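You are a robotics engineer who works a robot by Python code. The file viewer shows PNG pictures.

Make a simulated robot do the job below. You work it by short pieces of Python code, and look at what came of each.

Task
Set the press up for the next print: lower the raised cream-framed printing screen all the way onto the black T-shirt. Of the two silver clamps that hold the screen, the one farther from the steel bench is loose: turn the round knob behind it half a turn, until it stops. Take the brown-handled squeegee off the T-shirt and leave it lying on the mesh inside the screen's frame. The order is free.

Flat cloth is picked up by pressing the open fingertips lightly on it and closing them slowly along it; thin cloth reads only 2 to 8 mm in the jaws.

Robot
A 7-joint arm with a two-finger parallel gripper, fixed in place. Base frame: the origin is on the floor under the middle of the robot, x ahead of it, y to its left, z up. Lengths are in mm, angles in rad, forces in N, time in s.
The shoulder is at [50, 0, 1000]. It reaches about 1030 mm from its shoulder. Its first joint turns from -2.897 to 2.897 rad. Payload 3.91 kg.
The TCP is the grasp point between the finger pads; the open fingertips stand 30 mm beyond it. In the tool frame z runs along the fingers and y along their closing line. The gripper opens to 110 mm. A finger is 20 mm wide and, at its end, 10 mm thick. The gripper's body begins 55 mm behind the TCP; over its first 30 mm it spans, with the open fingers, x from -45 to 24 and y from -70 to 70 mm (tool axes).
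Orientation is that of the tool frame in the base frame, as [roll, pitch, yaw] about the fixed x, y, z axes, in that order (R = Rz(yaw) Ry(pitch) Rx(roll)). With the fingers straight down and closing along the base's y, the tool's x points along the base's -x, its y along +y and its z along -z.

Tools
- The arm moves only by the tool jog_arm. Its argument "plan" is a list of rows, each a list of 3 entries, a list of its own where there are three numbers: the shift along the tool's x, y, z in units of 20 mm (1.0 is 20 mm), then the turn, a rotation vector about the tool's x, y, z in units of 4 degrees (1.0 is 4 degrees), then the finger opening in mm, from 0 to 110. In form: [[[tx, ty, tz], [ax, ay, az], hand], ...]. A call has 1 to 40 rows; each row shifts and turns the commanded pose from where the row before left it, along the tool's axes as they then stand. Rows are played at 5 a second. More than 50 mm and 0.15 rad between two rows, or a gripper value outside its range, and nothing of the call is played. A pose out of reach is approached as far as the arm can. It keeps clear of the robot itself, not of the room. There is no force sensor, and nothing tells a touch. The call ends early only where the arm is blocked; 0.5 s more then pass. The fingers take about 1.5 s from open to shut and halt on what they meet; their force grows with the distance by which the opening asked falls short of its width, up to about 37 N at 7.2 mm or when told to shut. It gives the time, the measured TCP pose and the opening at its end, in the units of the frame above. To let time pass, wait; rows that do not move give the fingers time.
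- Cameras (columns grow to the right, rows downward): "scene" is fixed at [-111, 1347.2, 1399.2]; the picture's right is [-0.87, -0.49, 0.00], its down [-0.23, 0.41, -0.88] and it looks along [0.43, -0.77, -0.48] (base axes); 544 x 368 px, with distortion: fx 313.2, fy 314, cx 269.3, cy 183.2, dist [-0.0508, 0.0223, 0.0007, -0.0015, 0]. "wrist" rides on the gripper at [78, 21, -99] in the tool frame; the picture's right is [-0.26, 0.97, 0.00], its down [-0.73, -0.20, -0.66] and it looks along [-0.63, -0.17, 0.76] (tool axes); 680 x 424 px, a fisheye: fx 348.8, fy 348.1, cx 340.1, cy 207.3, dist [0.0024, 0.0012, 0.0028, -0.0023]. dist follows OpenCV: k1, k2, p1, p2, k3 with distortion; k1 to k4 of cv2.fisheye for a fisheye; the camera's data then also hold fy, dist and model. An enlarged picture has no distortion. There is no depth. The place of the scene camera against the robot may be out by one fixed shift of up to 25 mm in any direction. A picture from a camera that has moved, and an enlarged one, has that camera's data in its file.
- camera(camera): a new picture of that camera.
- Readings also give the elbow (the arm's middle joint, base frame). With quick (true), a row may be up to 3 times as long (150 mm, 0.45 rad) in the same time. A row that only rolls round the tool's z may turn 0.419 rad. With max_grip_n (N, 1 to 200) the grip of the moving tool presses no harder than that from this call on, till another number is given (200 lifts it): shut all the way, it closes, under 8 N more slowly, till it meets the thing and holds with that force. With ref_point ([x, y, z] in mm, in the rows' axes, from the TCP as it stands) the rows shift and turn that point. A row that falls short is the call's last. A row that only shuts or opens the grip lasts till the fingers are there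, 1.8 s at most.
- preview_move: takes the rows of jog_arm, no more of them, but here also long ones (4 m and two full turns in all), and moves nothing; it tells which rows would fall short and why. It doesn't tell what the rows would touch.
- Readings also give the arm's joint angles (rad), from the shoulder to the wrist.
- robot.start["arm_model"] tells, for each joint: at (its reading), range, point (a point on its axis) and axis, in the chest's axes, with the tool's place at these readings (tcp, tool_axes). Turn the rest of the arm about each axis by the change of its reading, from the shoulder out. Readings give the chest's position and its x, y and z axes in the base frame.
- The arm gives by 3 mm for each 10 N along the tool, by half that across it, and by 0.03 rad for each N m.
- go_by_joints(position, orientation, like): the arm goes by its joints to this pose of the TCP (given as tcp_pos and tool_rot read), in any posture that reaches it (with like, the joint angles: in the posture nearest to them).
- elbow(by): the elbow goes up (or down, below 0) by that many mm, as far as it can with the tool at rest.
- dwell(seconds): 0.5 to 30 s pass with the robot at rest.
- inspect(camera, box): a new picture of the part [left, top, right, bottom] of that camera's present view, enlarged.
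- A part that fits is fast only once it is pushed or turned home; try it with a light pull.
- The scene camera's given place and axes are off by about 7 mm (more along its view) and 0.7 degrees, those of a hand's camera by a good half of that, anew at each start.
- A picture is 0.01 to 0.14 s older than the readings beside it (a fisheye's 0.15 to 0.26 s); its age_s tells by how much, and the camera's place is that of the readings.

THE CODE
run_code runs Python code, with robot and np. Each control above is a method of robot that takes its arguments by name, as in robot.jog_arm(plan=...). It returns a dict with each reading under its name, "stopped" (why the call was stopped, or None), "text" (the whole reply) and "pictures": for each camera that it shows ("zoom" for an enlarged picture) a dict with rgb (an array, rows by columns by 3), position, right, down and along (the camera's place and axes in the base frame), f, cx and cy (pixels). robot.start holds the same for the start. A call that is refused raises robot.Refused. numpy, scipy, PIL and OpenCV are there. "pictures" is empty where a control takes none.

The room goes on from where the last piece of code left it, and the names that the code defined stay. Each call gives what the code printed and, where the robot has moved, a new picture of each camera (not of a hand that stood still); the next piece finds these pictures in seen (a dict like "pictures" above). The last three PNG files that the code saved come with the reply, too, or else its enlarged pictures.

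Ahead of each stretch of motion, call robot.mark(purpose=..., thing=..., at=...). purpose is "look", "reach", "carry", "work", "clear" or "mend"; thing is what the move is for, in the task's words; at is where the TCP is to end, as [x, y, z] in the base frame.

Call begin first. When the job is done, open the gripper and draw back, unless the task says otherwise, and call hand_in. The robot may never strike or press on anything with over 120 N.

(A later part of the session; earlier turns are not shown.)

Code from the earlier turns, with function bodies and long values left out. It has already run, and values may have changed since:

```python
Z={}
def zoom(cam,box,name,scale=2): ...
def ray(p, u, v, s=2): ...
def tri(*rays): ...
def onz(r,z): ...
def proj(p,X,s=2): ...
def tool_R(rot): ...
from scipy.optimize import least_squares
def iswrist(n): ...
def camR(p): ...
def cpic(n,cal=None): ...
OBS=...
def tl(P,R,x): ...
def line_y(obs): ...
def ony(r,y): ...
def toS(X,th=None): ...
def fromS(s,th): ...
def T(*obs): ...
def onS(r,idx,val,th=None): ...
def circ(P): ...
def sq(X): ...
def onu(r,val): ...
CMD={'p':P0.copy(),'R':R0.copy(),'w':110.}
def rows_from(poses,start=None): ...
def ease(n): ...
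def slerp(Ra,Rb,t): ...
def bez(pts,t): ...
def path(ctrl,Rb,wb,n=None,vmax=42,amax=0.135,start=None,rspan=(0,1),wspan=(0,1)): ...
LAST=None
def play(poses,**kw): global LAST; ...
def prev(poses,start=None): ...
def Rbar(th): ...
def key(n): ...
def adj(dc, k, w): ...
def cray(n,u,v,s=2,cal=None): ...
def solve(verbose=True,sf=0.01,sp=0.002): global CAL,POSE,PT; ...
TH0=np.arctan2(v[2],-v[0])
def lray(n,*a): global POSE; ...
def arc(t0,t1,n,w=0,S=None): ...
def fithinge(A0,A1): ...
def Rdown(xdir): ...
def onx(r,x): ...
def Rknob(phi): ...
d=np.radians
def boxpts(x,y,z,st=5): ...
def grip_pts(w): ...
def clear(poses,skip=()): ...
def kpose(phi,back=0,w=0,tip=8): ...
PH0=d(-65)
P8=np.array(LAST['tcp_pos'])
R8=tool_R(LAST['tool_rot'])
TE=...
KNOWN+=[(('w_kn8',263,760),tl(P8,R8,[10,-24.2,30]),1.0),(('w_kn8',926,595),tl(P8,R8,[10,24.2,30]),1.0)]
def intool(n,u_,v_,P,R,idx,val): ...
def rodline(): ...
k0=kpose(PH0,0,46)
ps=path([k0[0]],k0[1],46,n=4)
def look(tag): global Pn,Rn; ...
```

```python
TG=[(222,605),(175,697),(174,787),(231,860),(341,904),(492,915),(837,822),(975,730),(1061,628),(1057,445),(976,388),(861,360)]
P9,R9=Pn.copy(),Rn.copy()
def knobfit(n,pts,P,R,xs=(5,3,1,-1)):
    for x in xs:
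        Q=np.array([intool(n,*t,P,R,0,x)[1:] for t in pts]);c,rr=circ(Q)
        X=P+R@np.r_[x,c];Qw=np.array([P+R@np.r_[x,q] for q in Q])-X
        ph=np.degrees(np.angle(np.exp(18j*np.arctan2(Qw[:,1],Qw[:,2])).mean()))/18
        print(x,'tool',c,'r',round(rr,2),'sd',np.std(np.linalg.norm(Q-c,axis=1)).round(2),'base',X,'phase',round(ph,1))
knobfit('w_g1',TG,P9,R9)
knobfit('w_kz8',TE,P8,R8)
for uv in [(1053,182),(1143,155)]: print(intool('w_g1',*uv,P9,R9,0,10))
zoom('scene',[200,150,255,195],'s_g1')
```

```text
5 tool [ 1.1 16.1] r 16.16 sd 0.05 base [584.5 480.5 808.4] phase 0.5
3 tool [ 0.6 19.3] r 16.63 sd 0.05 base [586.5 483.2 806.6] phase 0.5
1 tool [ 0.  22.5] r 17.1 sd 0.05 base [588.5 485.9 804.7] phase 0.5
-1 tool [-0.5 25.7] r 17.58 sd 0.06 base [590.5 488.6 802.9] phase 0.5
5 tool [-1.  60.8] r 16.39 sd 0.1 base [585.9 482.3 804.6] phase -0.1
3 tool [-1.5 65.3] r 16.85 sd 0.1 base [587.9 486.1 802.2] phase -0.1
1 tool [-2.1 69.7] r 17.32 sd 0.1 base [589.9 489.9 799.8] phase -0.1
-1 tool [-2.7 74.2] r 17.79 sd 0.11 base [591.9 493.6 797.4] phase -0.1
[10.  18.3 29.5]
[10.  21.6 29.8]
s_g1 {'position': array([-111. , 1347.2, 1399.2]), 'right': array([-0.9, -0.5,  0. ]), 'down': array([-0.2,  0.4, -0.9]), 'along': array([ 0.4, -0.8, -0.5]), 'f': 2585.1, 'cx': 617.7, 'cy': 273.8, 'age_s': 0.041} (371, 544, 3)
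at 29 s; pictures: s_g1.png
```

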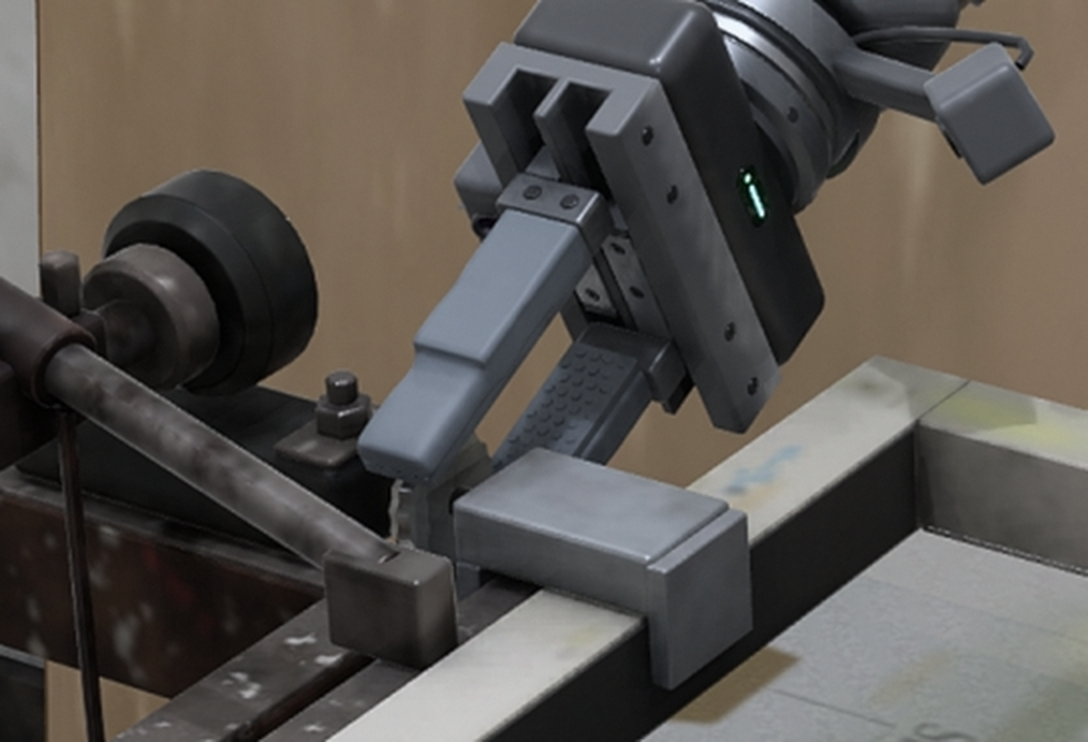

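```python
KN=np.array([590.5,484.6,804.2])
robot.mark(purpose='work',thing='turn the round knob behind the loose clamp',at=kpose(0)[0].round(0).tolist())
r=play([kpose(d(a)) for a in (-62,-57,-52)])
look('t1')
```

```text
3 rows; stopped None t 30.3 tcp [590.0, 469.1, 818.4] err [-0.5  1.8  0.7] roterr deg [0.0, 0.34, -0.09] w 34.6 q [-0.312, 0.897, 0.286, 1.618, 1.288, 0.599, -0.642] elbow [383.5, 118.8, 1234.1]
w_t1 {'position': array([512.4, 403.4, 895.4]), 'right': array([0.3, 0.6, 0.8]), 'down': array([ 0.7, -0.6,  0.2]), 'along': array([ 0.6,  0.5, -0.6]), 'f': 1900.2, 'cx': 311.4, 'cy': 581.8, 'age_s': 0.207} (680, 680, 3)
at 30 s; pictures: scene, wrist, w_t1.png
```

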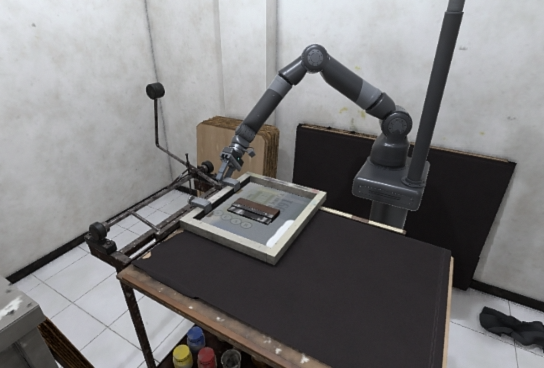

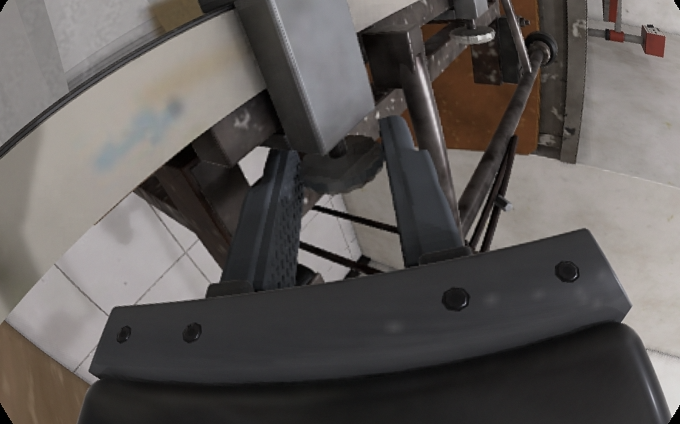

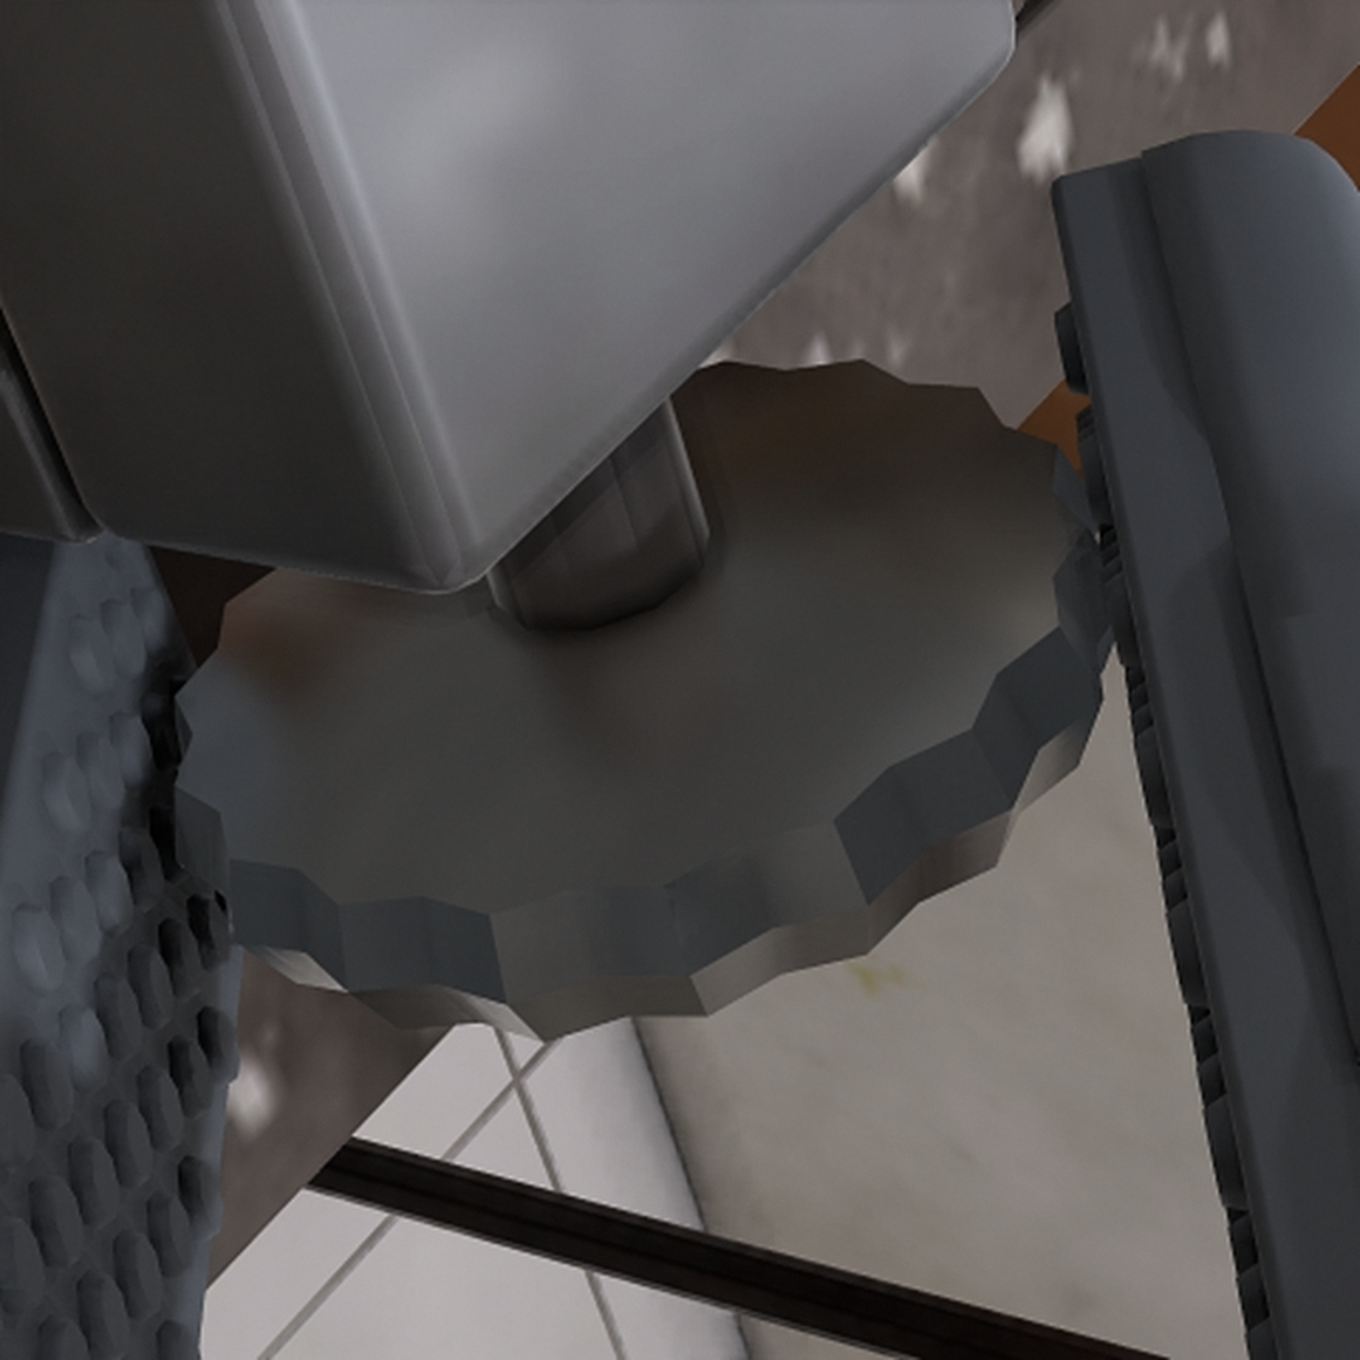

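```python
def swing(a,b,n,w=0): return [kpose(d(a+(b-a)*t),0,w) for t in ease(n)]
KN=np.array([590.5,485.2,804.2])
r=play(swing(-52,0,9))
look('t2')
print(Pn+Rn@np.array([0,0,22]))
```

```text
9 rows; stopped None t 32.5 tcp [590.2, 483.8, 827.1] err [-0.3 -1.4  0.9] roterr deg [-0.38, 0.4, -0.32] w 34.2 q [-0.963, 1.0, -0.44, 1.171, 0.422, 1.065, 0.503] elbow [276.4, 300.3, 1197.2]
w_t2 {'position': array([512.8, 505.6, 924.8]), 'right': array([ 0.3,  1. , -0. ]), 'down': array([ 0.7, -0.2,  0.7]), 'along': array([ 0.6, -0.2, -0.8]), 'f': 1900.2, 'cx': 311.4, 'cy': 581.8, 'age_s': 0.217} (680, 680, 3)
[590.  483.7 805.1]
at 32 s; pictures: scene, wrist, w_t2.png
```

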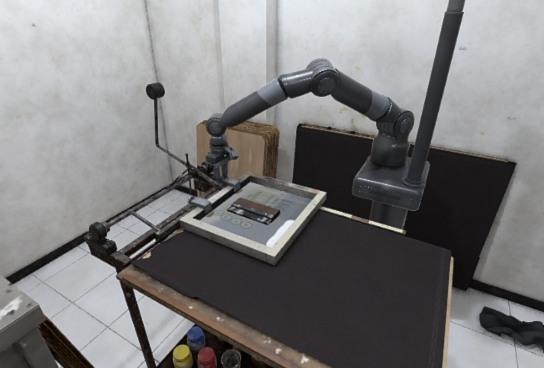

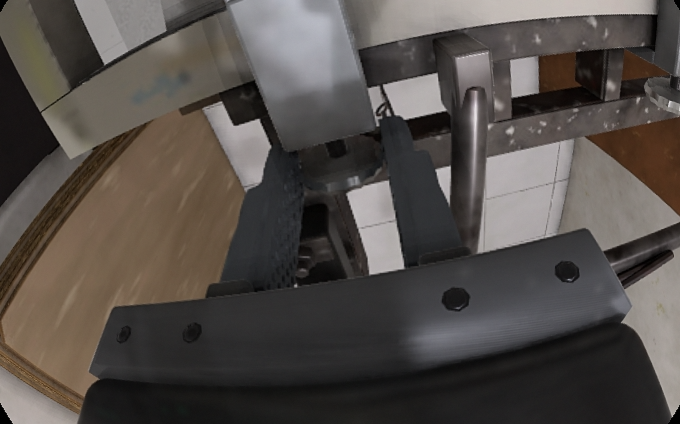

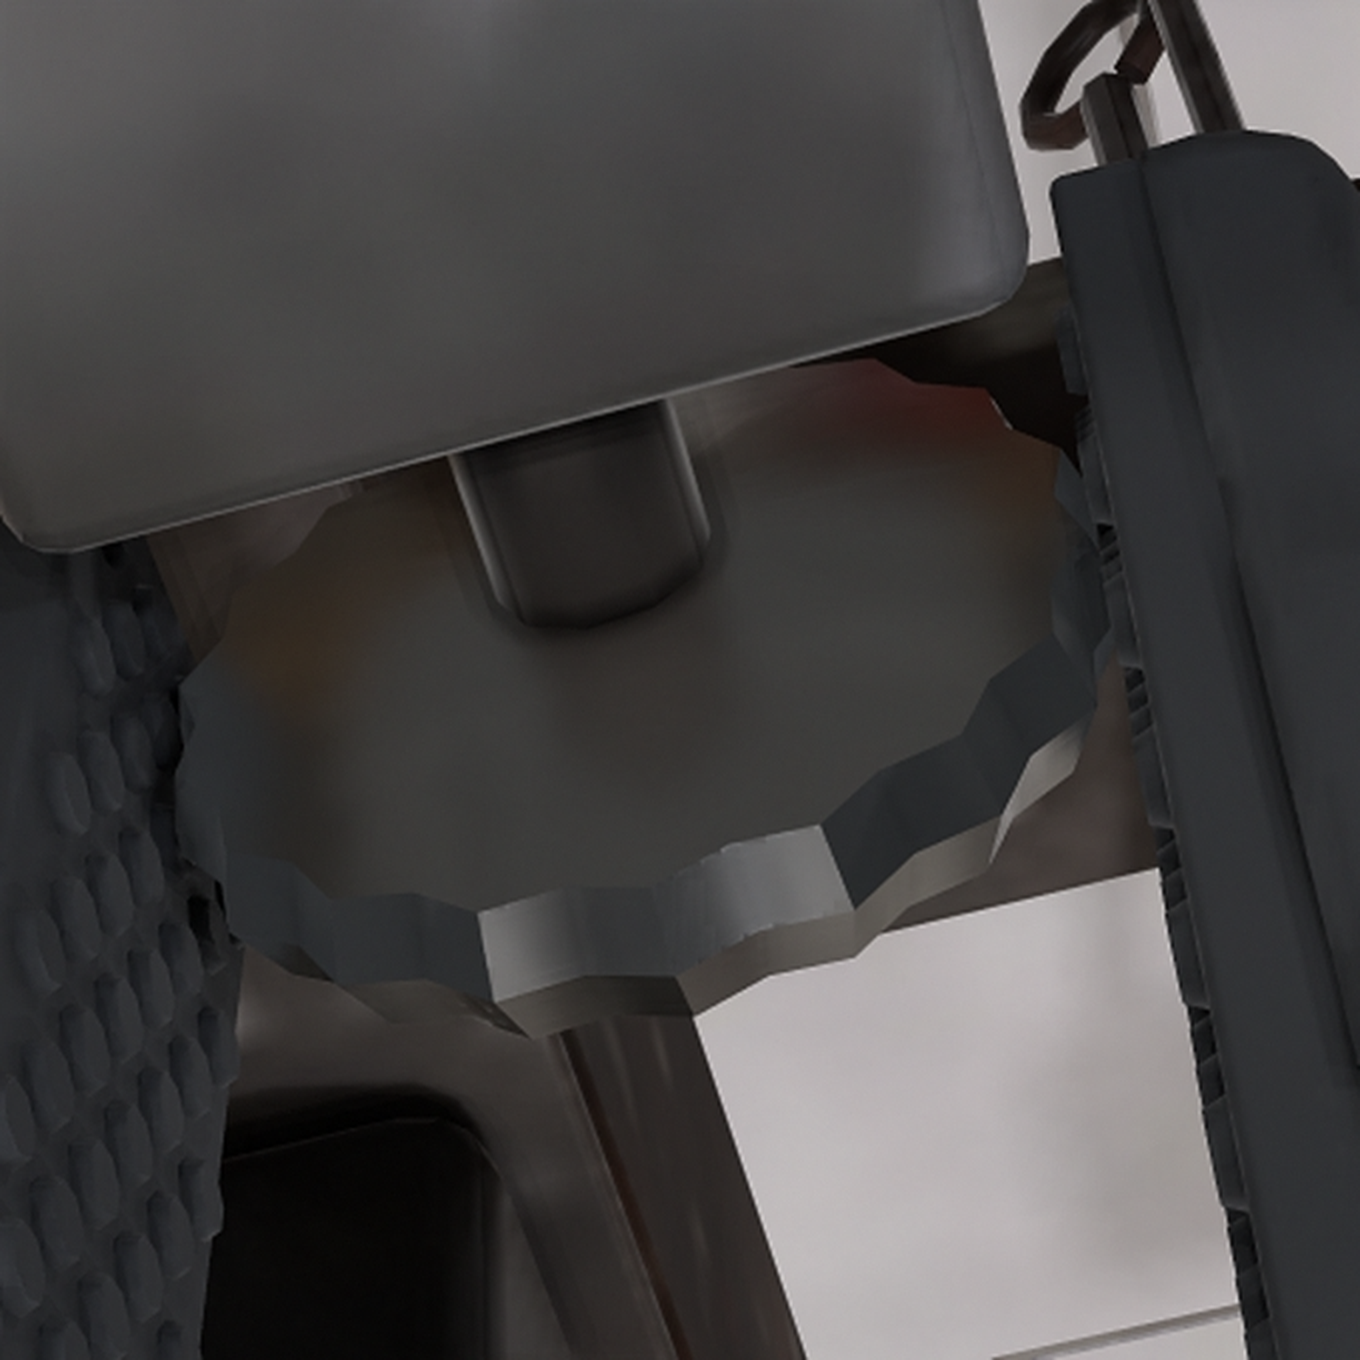

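```python
def kpose(phi,back=0,w=0,tip=8):
    R=Rknob(phi);t=np.clip(-phi/d(65),0,1)
    c=np.array([590.3,483.9+1.2*t,804.3])
    return (c-R[:,2]*(30-tip+back),R,w)
robot.mark(purpose='reach',thing='round knob behind the loose clamp, new grip for the second stroke',at=kpose(PH0)[0].round(0).tolist())
cur=(CMD['p'],CMD['R'],45)
ps=[cur]+swing(0,-65,11,45)+[kpose(PH0,0,45),kpose(PH0,0,0)]
r=play(ps,max_grip_n=25)
look('g2')
```

```text
14 rows; stopped None t 37.2 tcp [589.5, 465.9, 814.7] err [-0.8  0.7  1.1] roterr deg [-0.05, 0.0, -0.21] w 34.7 q [-0.152, 0.997, 0.459, 1.646, 1.484, 0.661, -0.965] elbow [413.0, 71.8, 1199.6]
w_g2 {'position': array([511.7, 386.1, 873.9]), 'right': array([0.3, 0.4, 0.9]), 'down': array([ 0.7, -0.7,  0.1]), 'along': array([ 0.6,  0.6, -0.5]), 'f': 1900.2, 'cx': 311.4, 'cy': 581.8, 'age_s': 0.234} (680, 680, 3)
at 37 s; pictures: scene, wrist, w_g2.png
```

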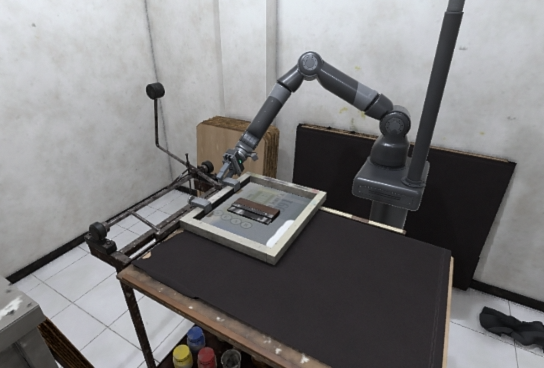

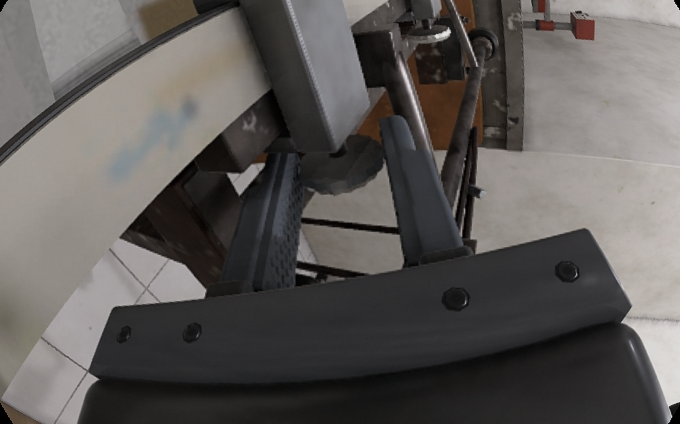

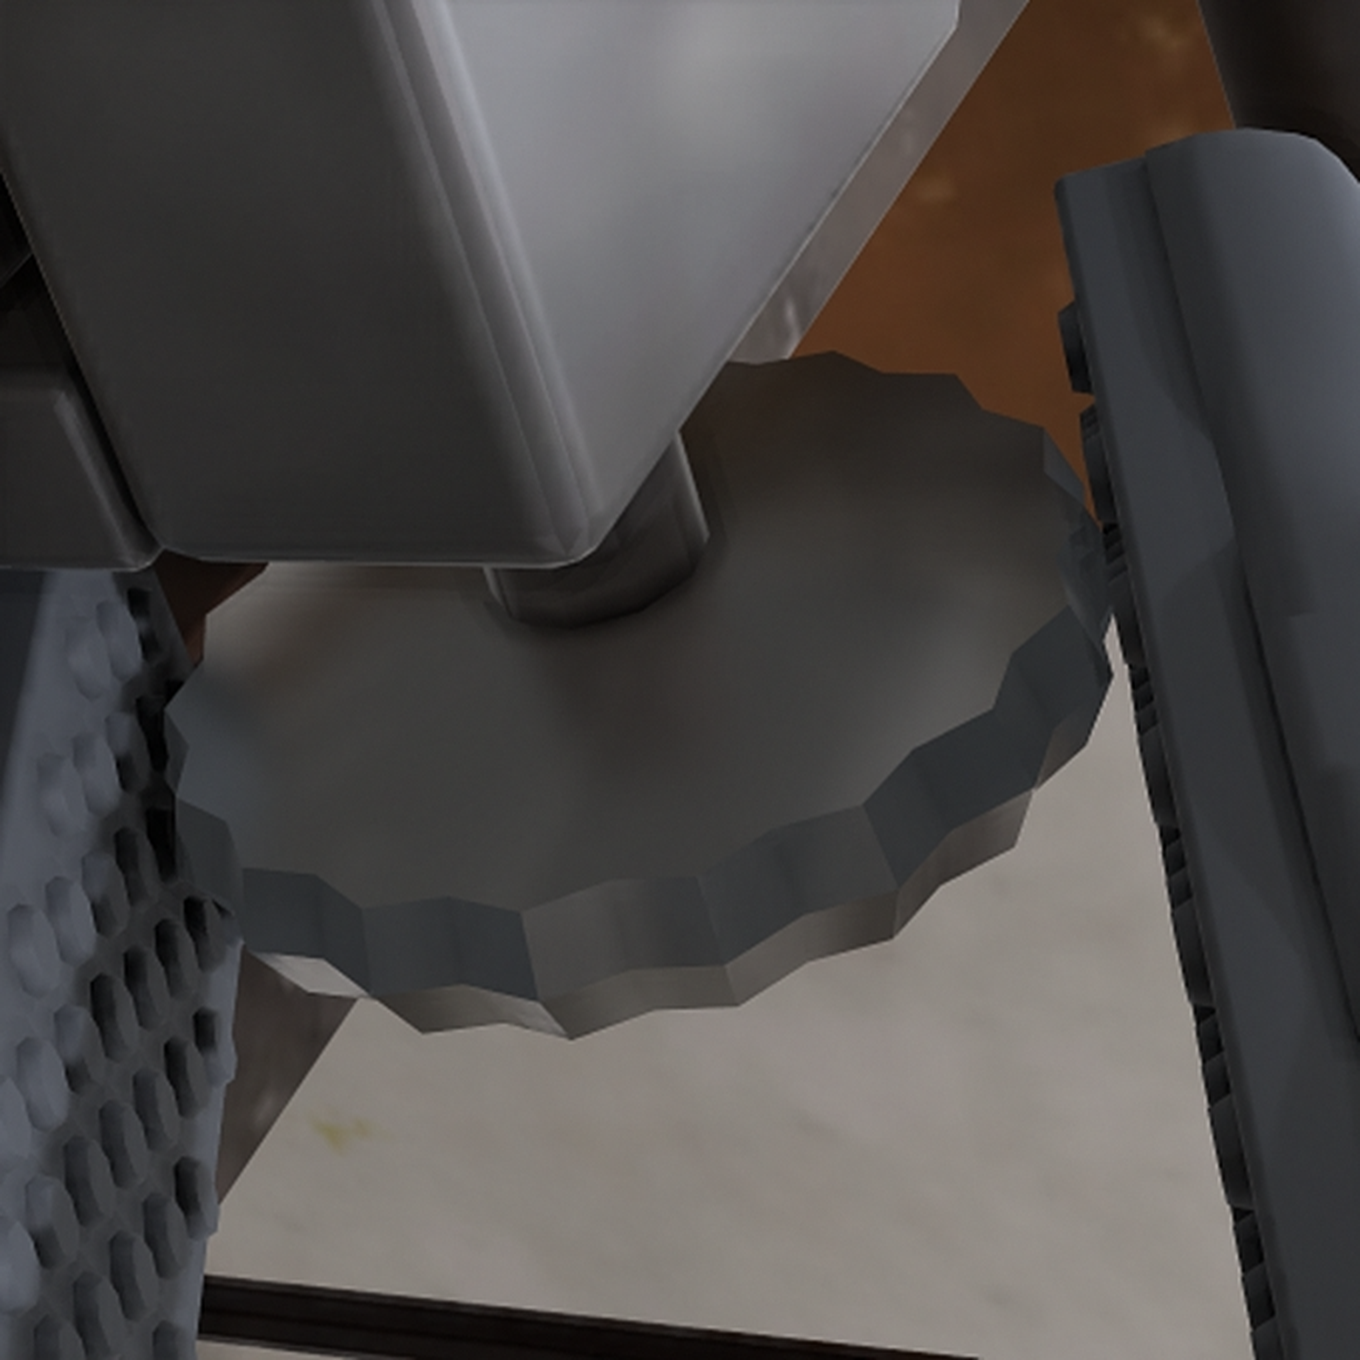

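```python
robot.mark(purpose='work',thing='turn the round knob behind the loose clamp',at=kpose(0)[0].round(0).tolist())
r=play(swing(-65,0,11),max_grip_n=25)
look('t3')
```

```text
11 rows; stopped None t 39.8 tcp [589.6, 483.4, 826.2] err [-0.7 -0.5 -0.1] roterr deg [0.09, 0.29, -0.38] w 34.7 q [-0.955, 0.995, -0.424, 1.176, 0.412, 1.054, 0.51] elbow [276.5, 293.2, 1200.5]
w_t3 {'position': array([511.2, 505.6, 925. ]), 'right': array([0.3, 1. , 0. ]), 'down': array([ 0.7, -0.2,  0.7]), 'along': array([ 0.6, -0.2, -0.8]), 'f': 1900.2, 'cx': 311.4, 'cy': 581.8, 'age_s': 0.208} (680, 680, 3)
at 40 s; pictures: scene, wrist, w_t3.png
```

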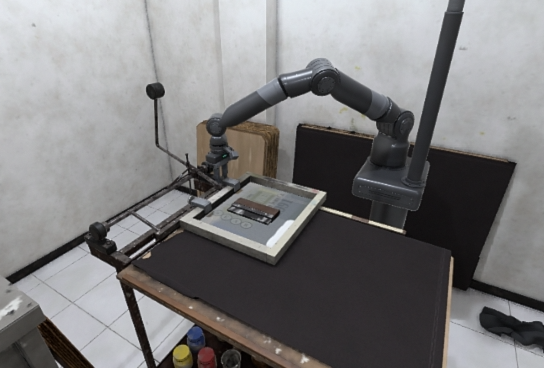

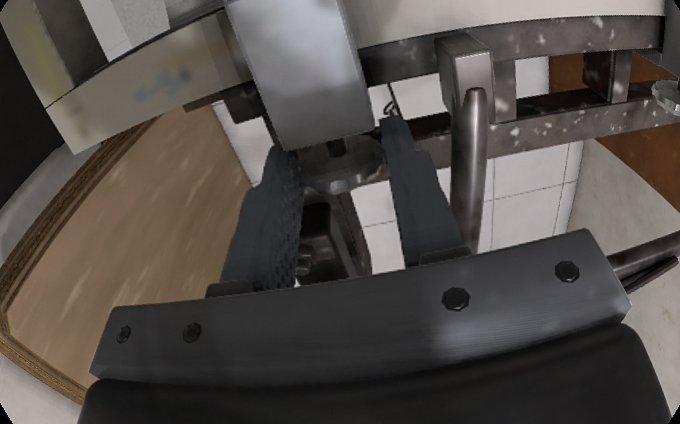

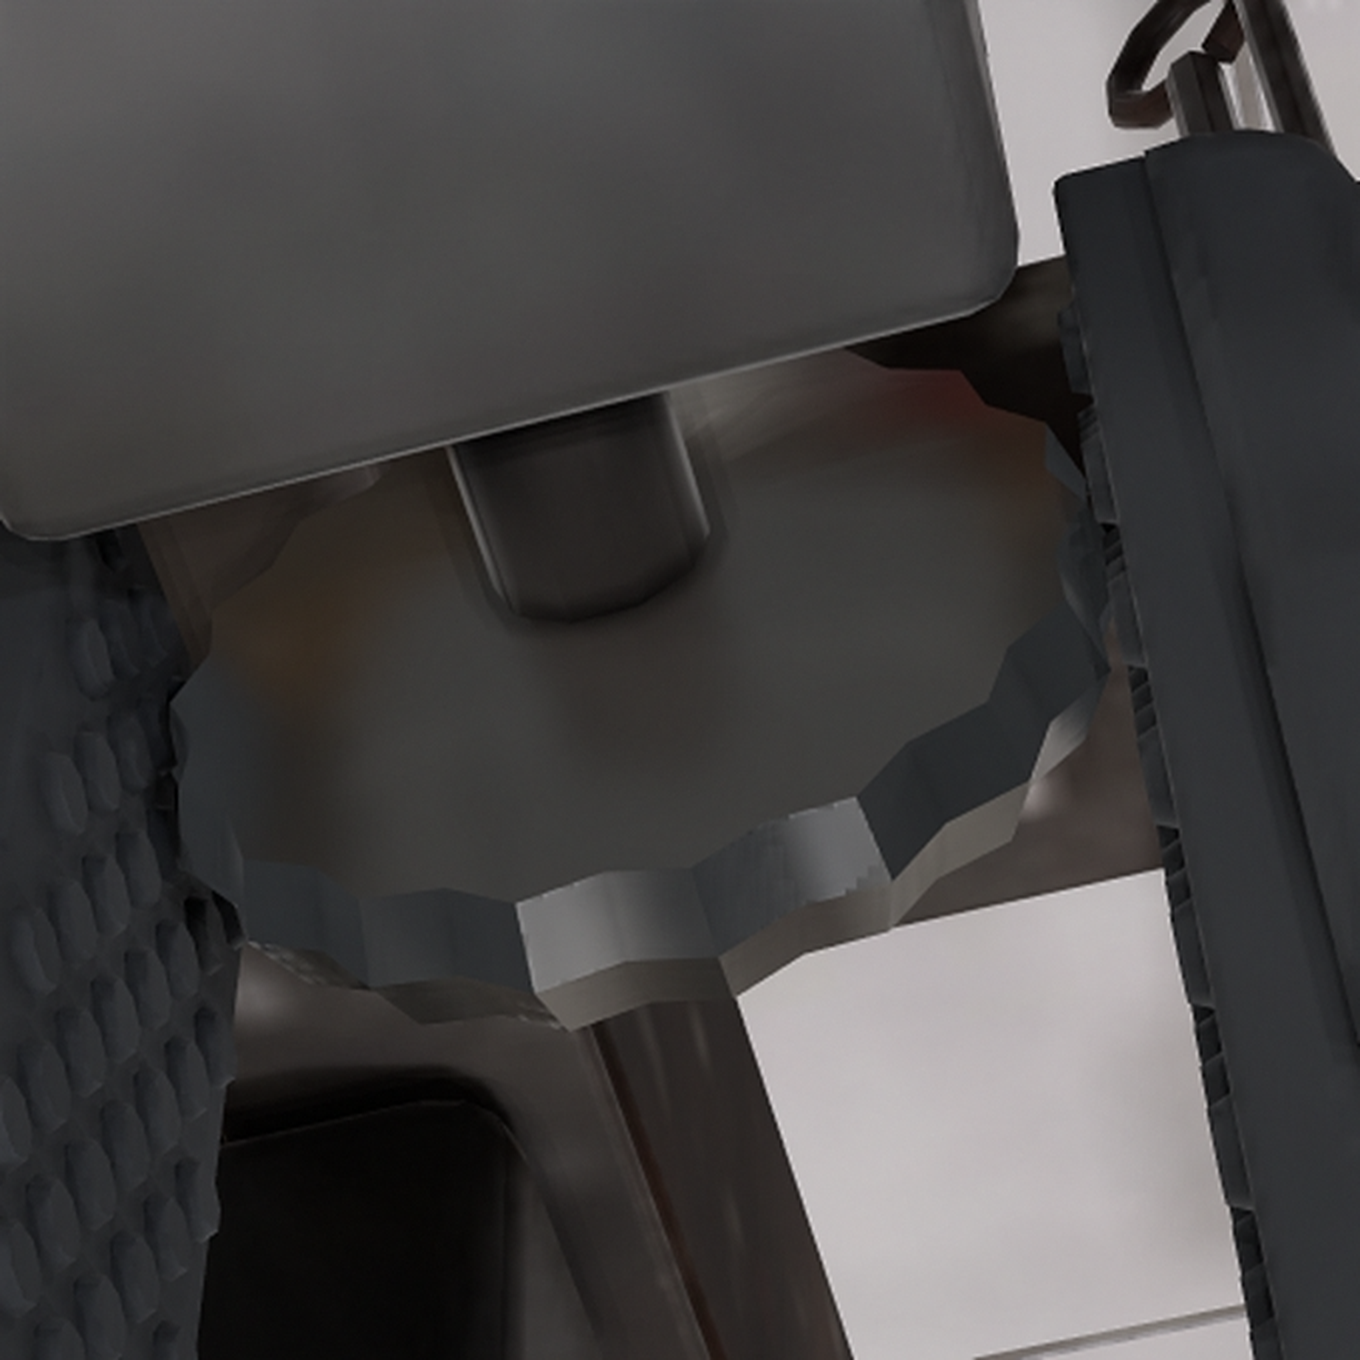

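```python
robot.mark(purpose='reach',thing='round knob behind the loose clamp, new grip for the last stroke',at=kpose(PH0)[0].round(0).tolist())
ps=[(CMD['p'],CMD['R'],45)]+swing(0,-65,11,45)+[kpose(PH0,0,45),kpose(PH0,0,0)]
r=play(ps,max_grip_n=25)
look('g3')
```

```text
14 rows; stopped None t 44.6 tcp [590.3, 465.5, 814.7] err [0.  0.3 1.1] roterr deg [-0.11, 0.06, 0.15] w 34.6 q [-0.131, 1.004, 0.487, 1.642, 1.449, 0.646, -0.949] elbow [416.3, 67.5, 1196.5]
w_g3 {'position': array([511.9, 384.4, 874.7]), 'right': array([0.3, 0.4, 0.9]), 'down': array([ 0.7, -0.7,  0.1]), 'along': array([ 0.6,  0.6, -0.5]), 'f': 1900.2, 'cx': 311.4, 'cy': 581.8, 'age_s': 0.225} (680, 680, 3)
at 45 s; pictures: scene, wrist, w_g3.png
```

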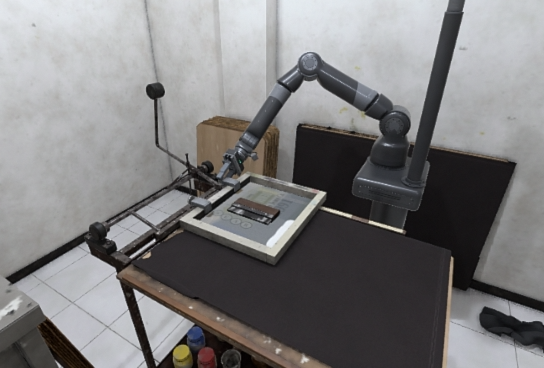

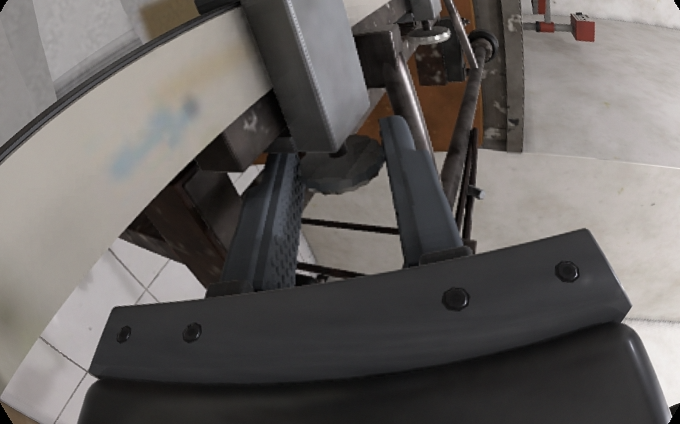

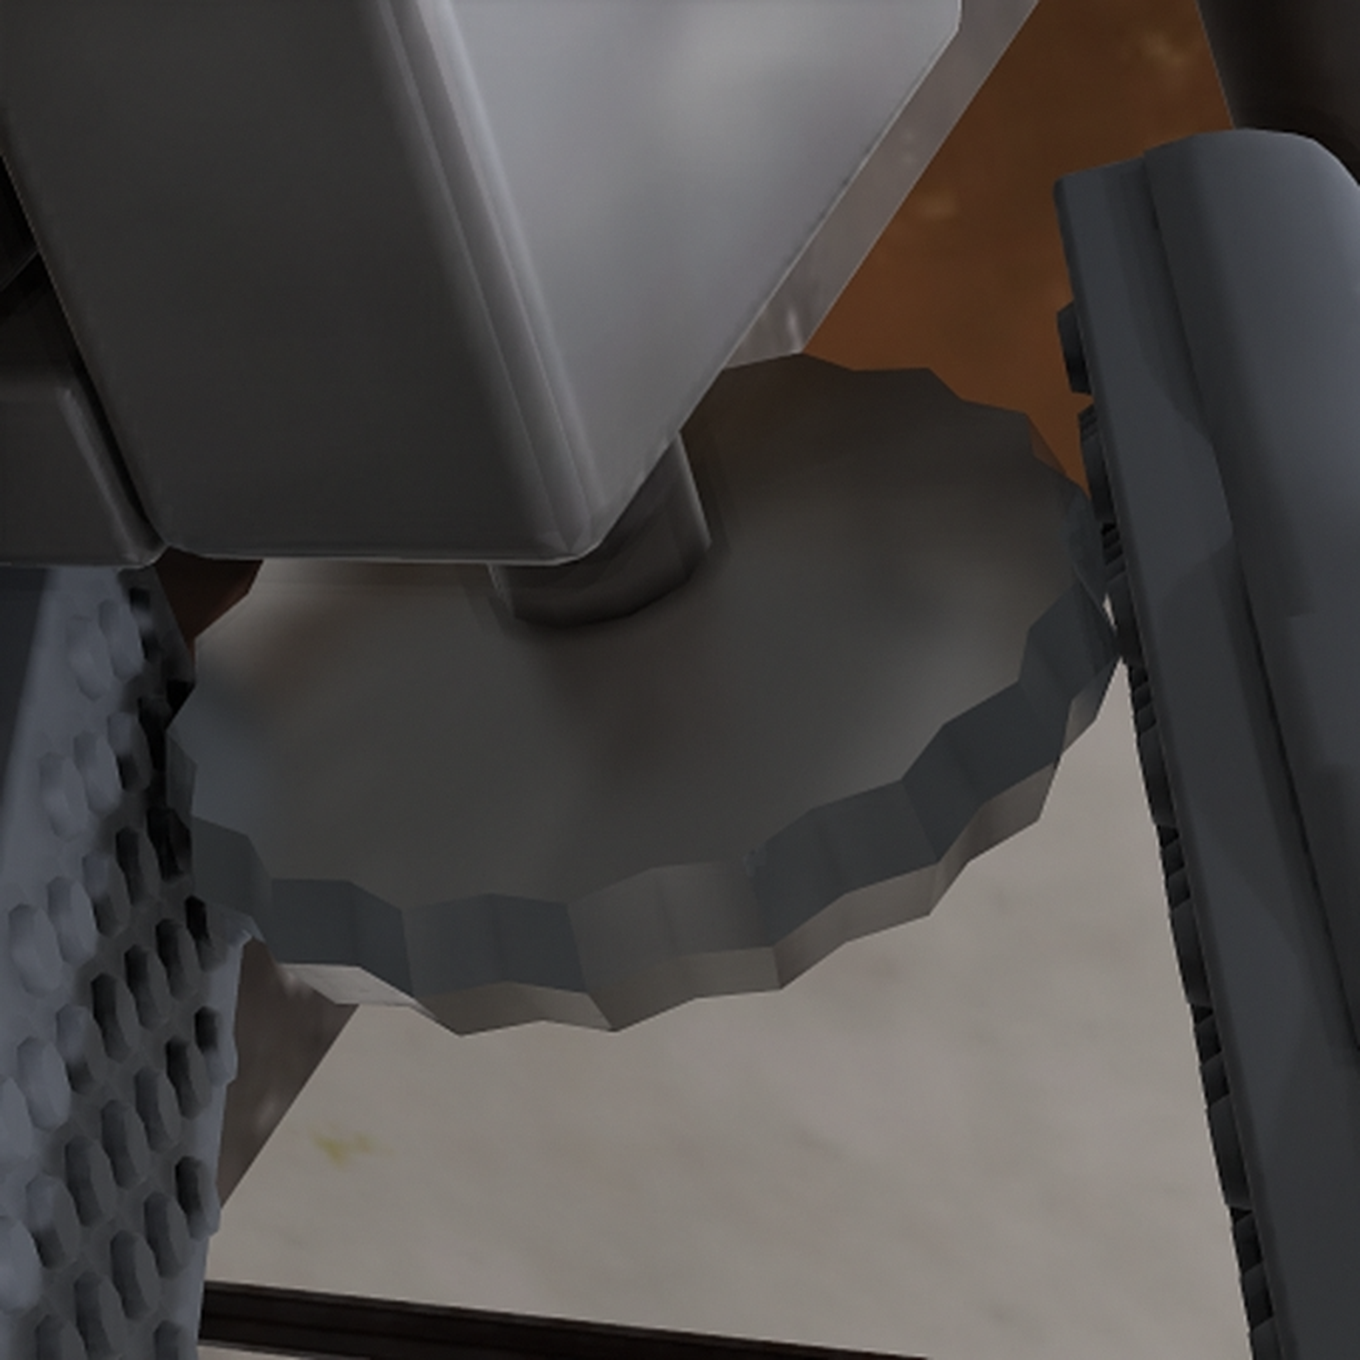

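```python
robot.mark(purpose='work',thing='turn the round knob behind the loose clamp until it stops',at=kpose(d(-7))[0].round(0).tolist())
r=play([kpose(d(a)) for a in (-61,-55,-48,-41,-34,-27,-21,-16,-12.5,-9.5,-7)],max_grip_n=25)
look('t4')
```

```text
11 rows; stopped None t 47.1 tcp [589.2, 480.2, 826.2] err [-1.1 -1.1  0.1] roterr deg [0.88, 0.06, -0.15] w 34.4 q [-0.894, 0.934, -0.344, 1.279, 0.487, 0.925, 0.41] elbow [284.2, 272.4, 1219.3]
w_t4 {'position': array([511.3, 488.5, 926.7]), 'right': array([0.3, 1. , 0.1]), 'down': array([ 0.7, -0.3,  0.6]), 'along': array([ 0.6, -0.1, -0.8]), 'f': 1900.2, 'cx': 311.4, 'cy': 581.8, 'age_s': 0.234} (680, 680, 3)
at 47 s; pictures: scene, wrist, w_t4.png
```

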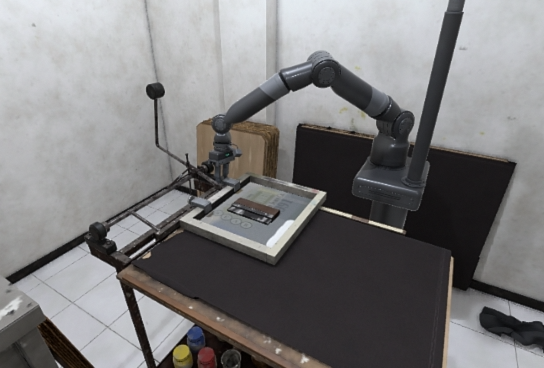

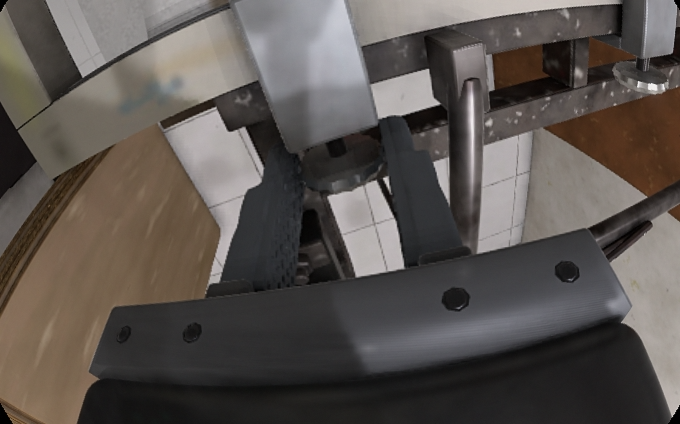

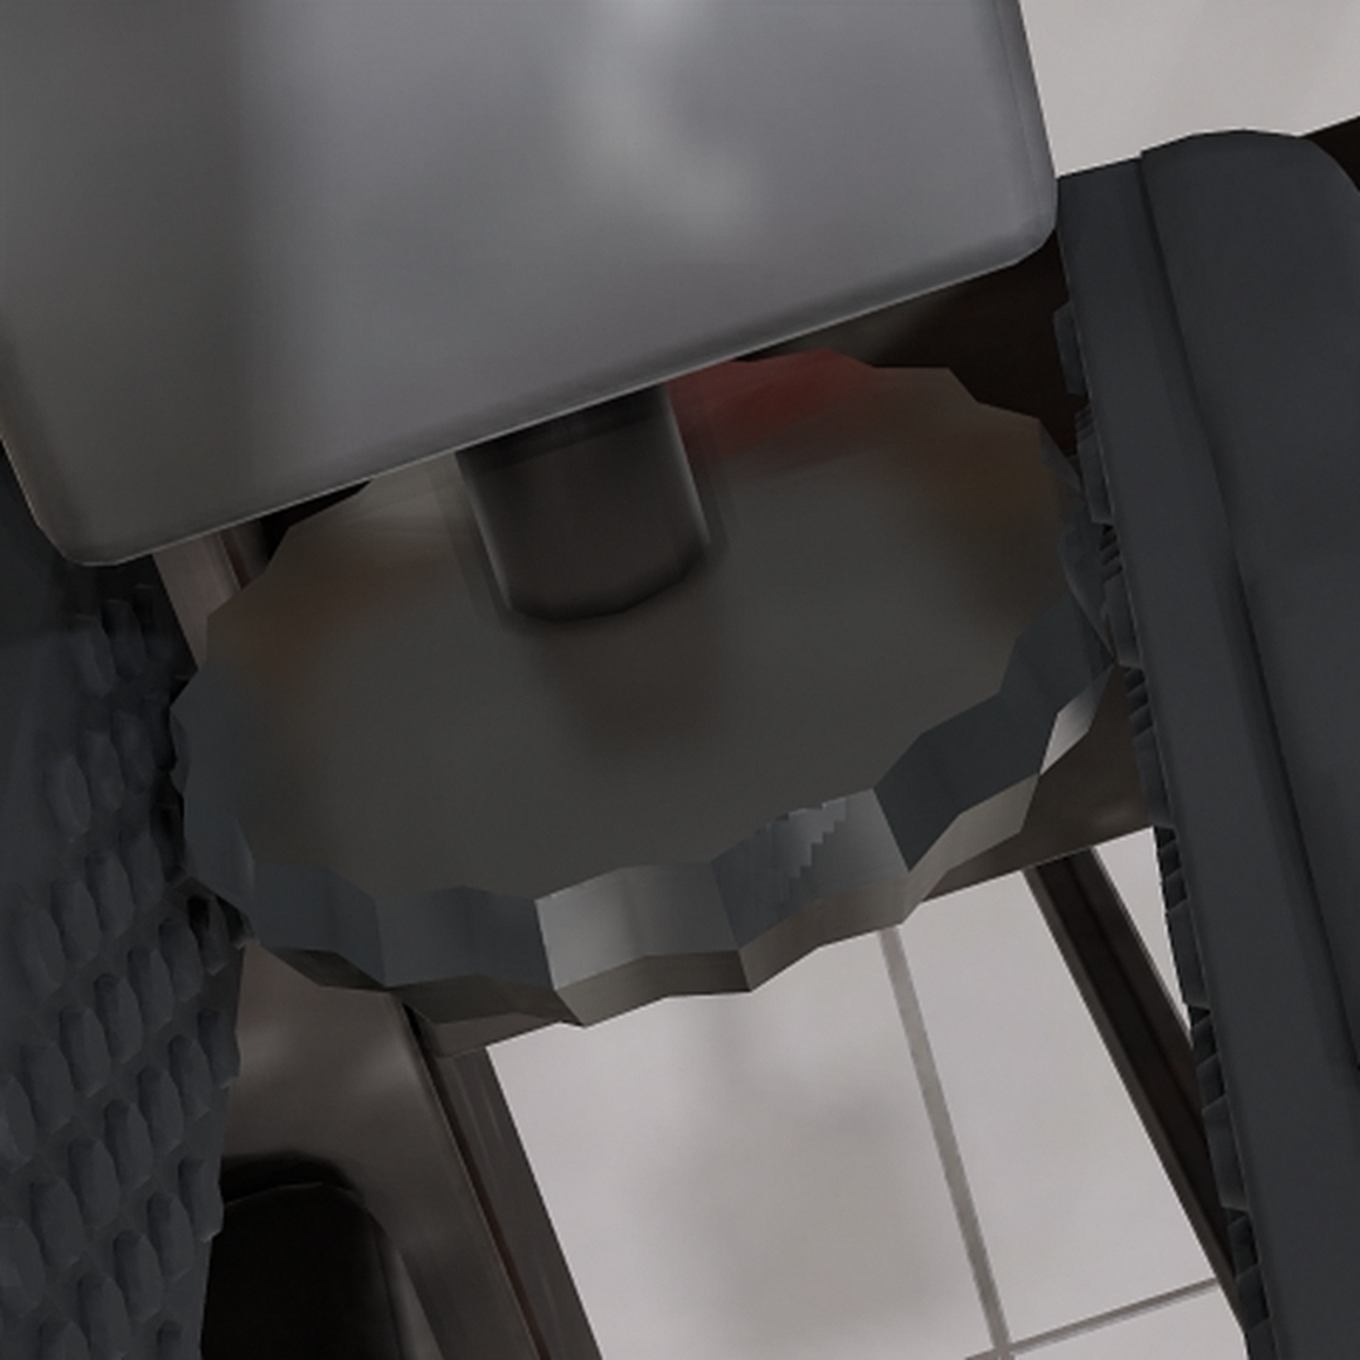

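```python
def rel_phase(n,teeth,edge):
    p=Z[n];I=np.eye(3)
    # tool frame from the fixed camera mount
    Rc=camR(p);Rt=Rc@(R9.T@camR(Z['w_g1'])).T;Pt=p['position']-Rt@(R9.T@(Z['w_g1']['position']-P9))
    Q=np.array([intool(n,*t,Pt,Rt,0,1)[1:] for t in teeth]);c,rr=circ(Q)
    a=np.arctan2((Q-c)[:,0],-(Q-c)[:,1]);ph=np.degrees(np.angle(np.exp(18j*a).mean()))/18
    E=np.array([intool(n,*t,Pt,Rt,0,15)[1:] for t in edge]);v=E[1]-E[0]
    phi=-np.degrees(np.arctan2(v[1],v[0]))
    print(n,'teeth in hand',round(ph,1),'hand vs clamp',round(phi,1),'knob vs clamp mod 20',round((ph+phi+10)%20-10,1),'r',round(rr,1))
rel_phase('w_g1',TG,[(600,530),(945,60)])
rel_phase('w_t2',[(479,913),(820,825),(962,735),(992,389),(876,359),(180,686)],[(110,545),(960,315)])
rel_phase('w_t3',[(517,903),(857,797),(990,701),(961,371),(1046,423),(171,703)],[(110,530),(960,315)])
rel_phase('w_t4',[(537,900),(874,788),(1001,692),(948,369),(1038,420),(829,350),(171,709),(376,901)],[(160,552),(1000,268)])
```

```text
w_g1 teeth in hand 5.5 hand vs clamp -64.2 knob vs clamp mod 20 1.4 r 17.1
w_t2 teeth in hand 3.4 hand vs clamp -3.6 knob vs clamp mod 20 -0.2 r 17.1
w_t3 teeth in hand 8.7 hand vs clamp -1.6 knob vs clamp mod 20 7.0 r 17.2
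w_t4 teeth in hand -9.5 hand vs clamp -10.8 knob vs clamp mod 20 -0.3 r 17.1
at 47 s; pictures: none, as the robot has not moved
```

```python
r=play([kpose(d(a)) for a in (-5,-3)],max_grip_n=25)
look('t5')
```

```text
2 rows; stopped None t 47.7 tcp [590.4, 482.4, 826.4] err [ 0.1 -0.4  0.1] roterr deg [0.64, 0.46, -0.04] w 34.4 q [-0.923, 0.967, -0.38, 1.22, 0.436, 0.998, 0.466] elbow [284.7, 283.9, 1207.7]
w_t5 {'position': array([512.9, 497. , 926.4]), 'right': array([0.3, 1. , 0.1]), 'down': array([ 0.7, -0.2,  0.6]), 'along': array([ 0.6, -0.1, -0.8]), 'f': 1900.2, 'cx': 311.4, 'cy': 581.8, 'age_s': 0.215} (680, 680, 3)
at 48 s; pictures: scene, wrist, w_t5.png
```

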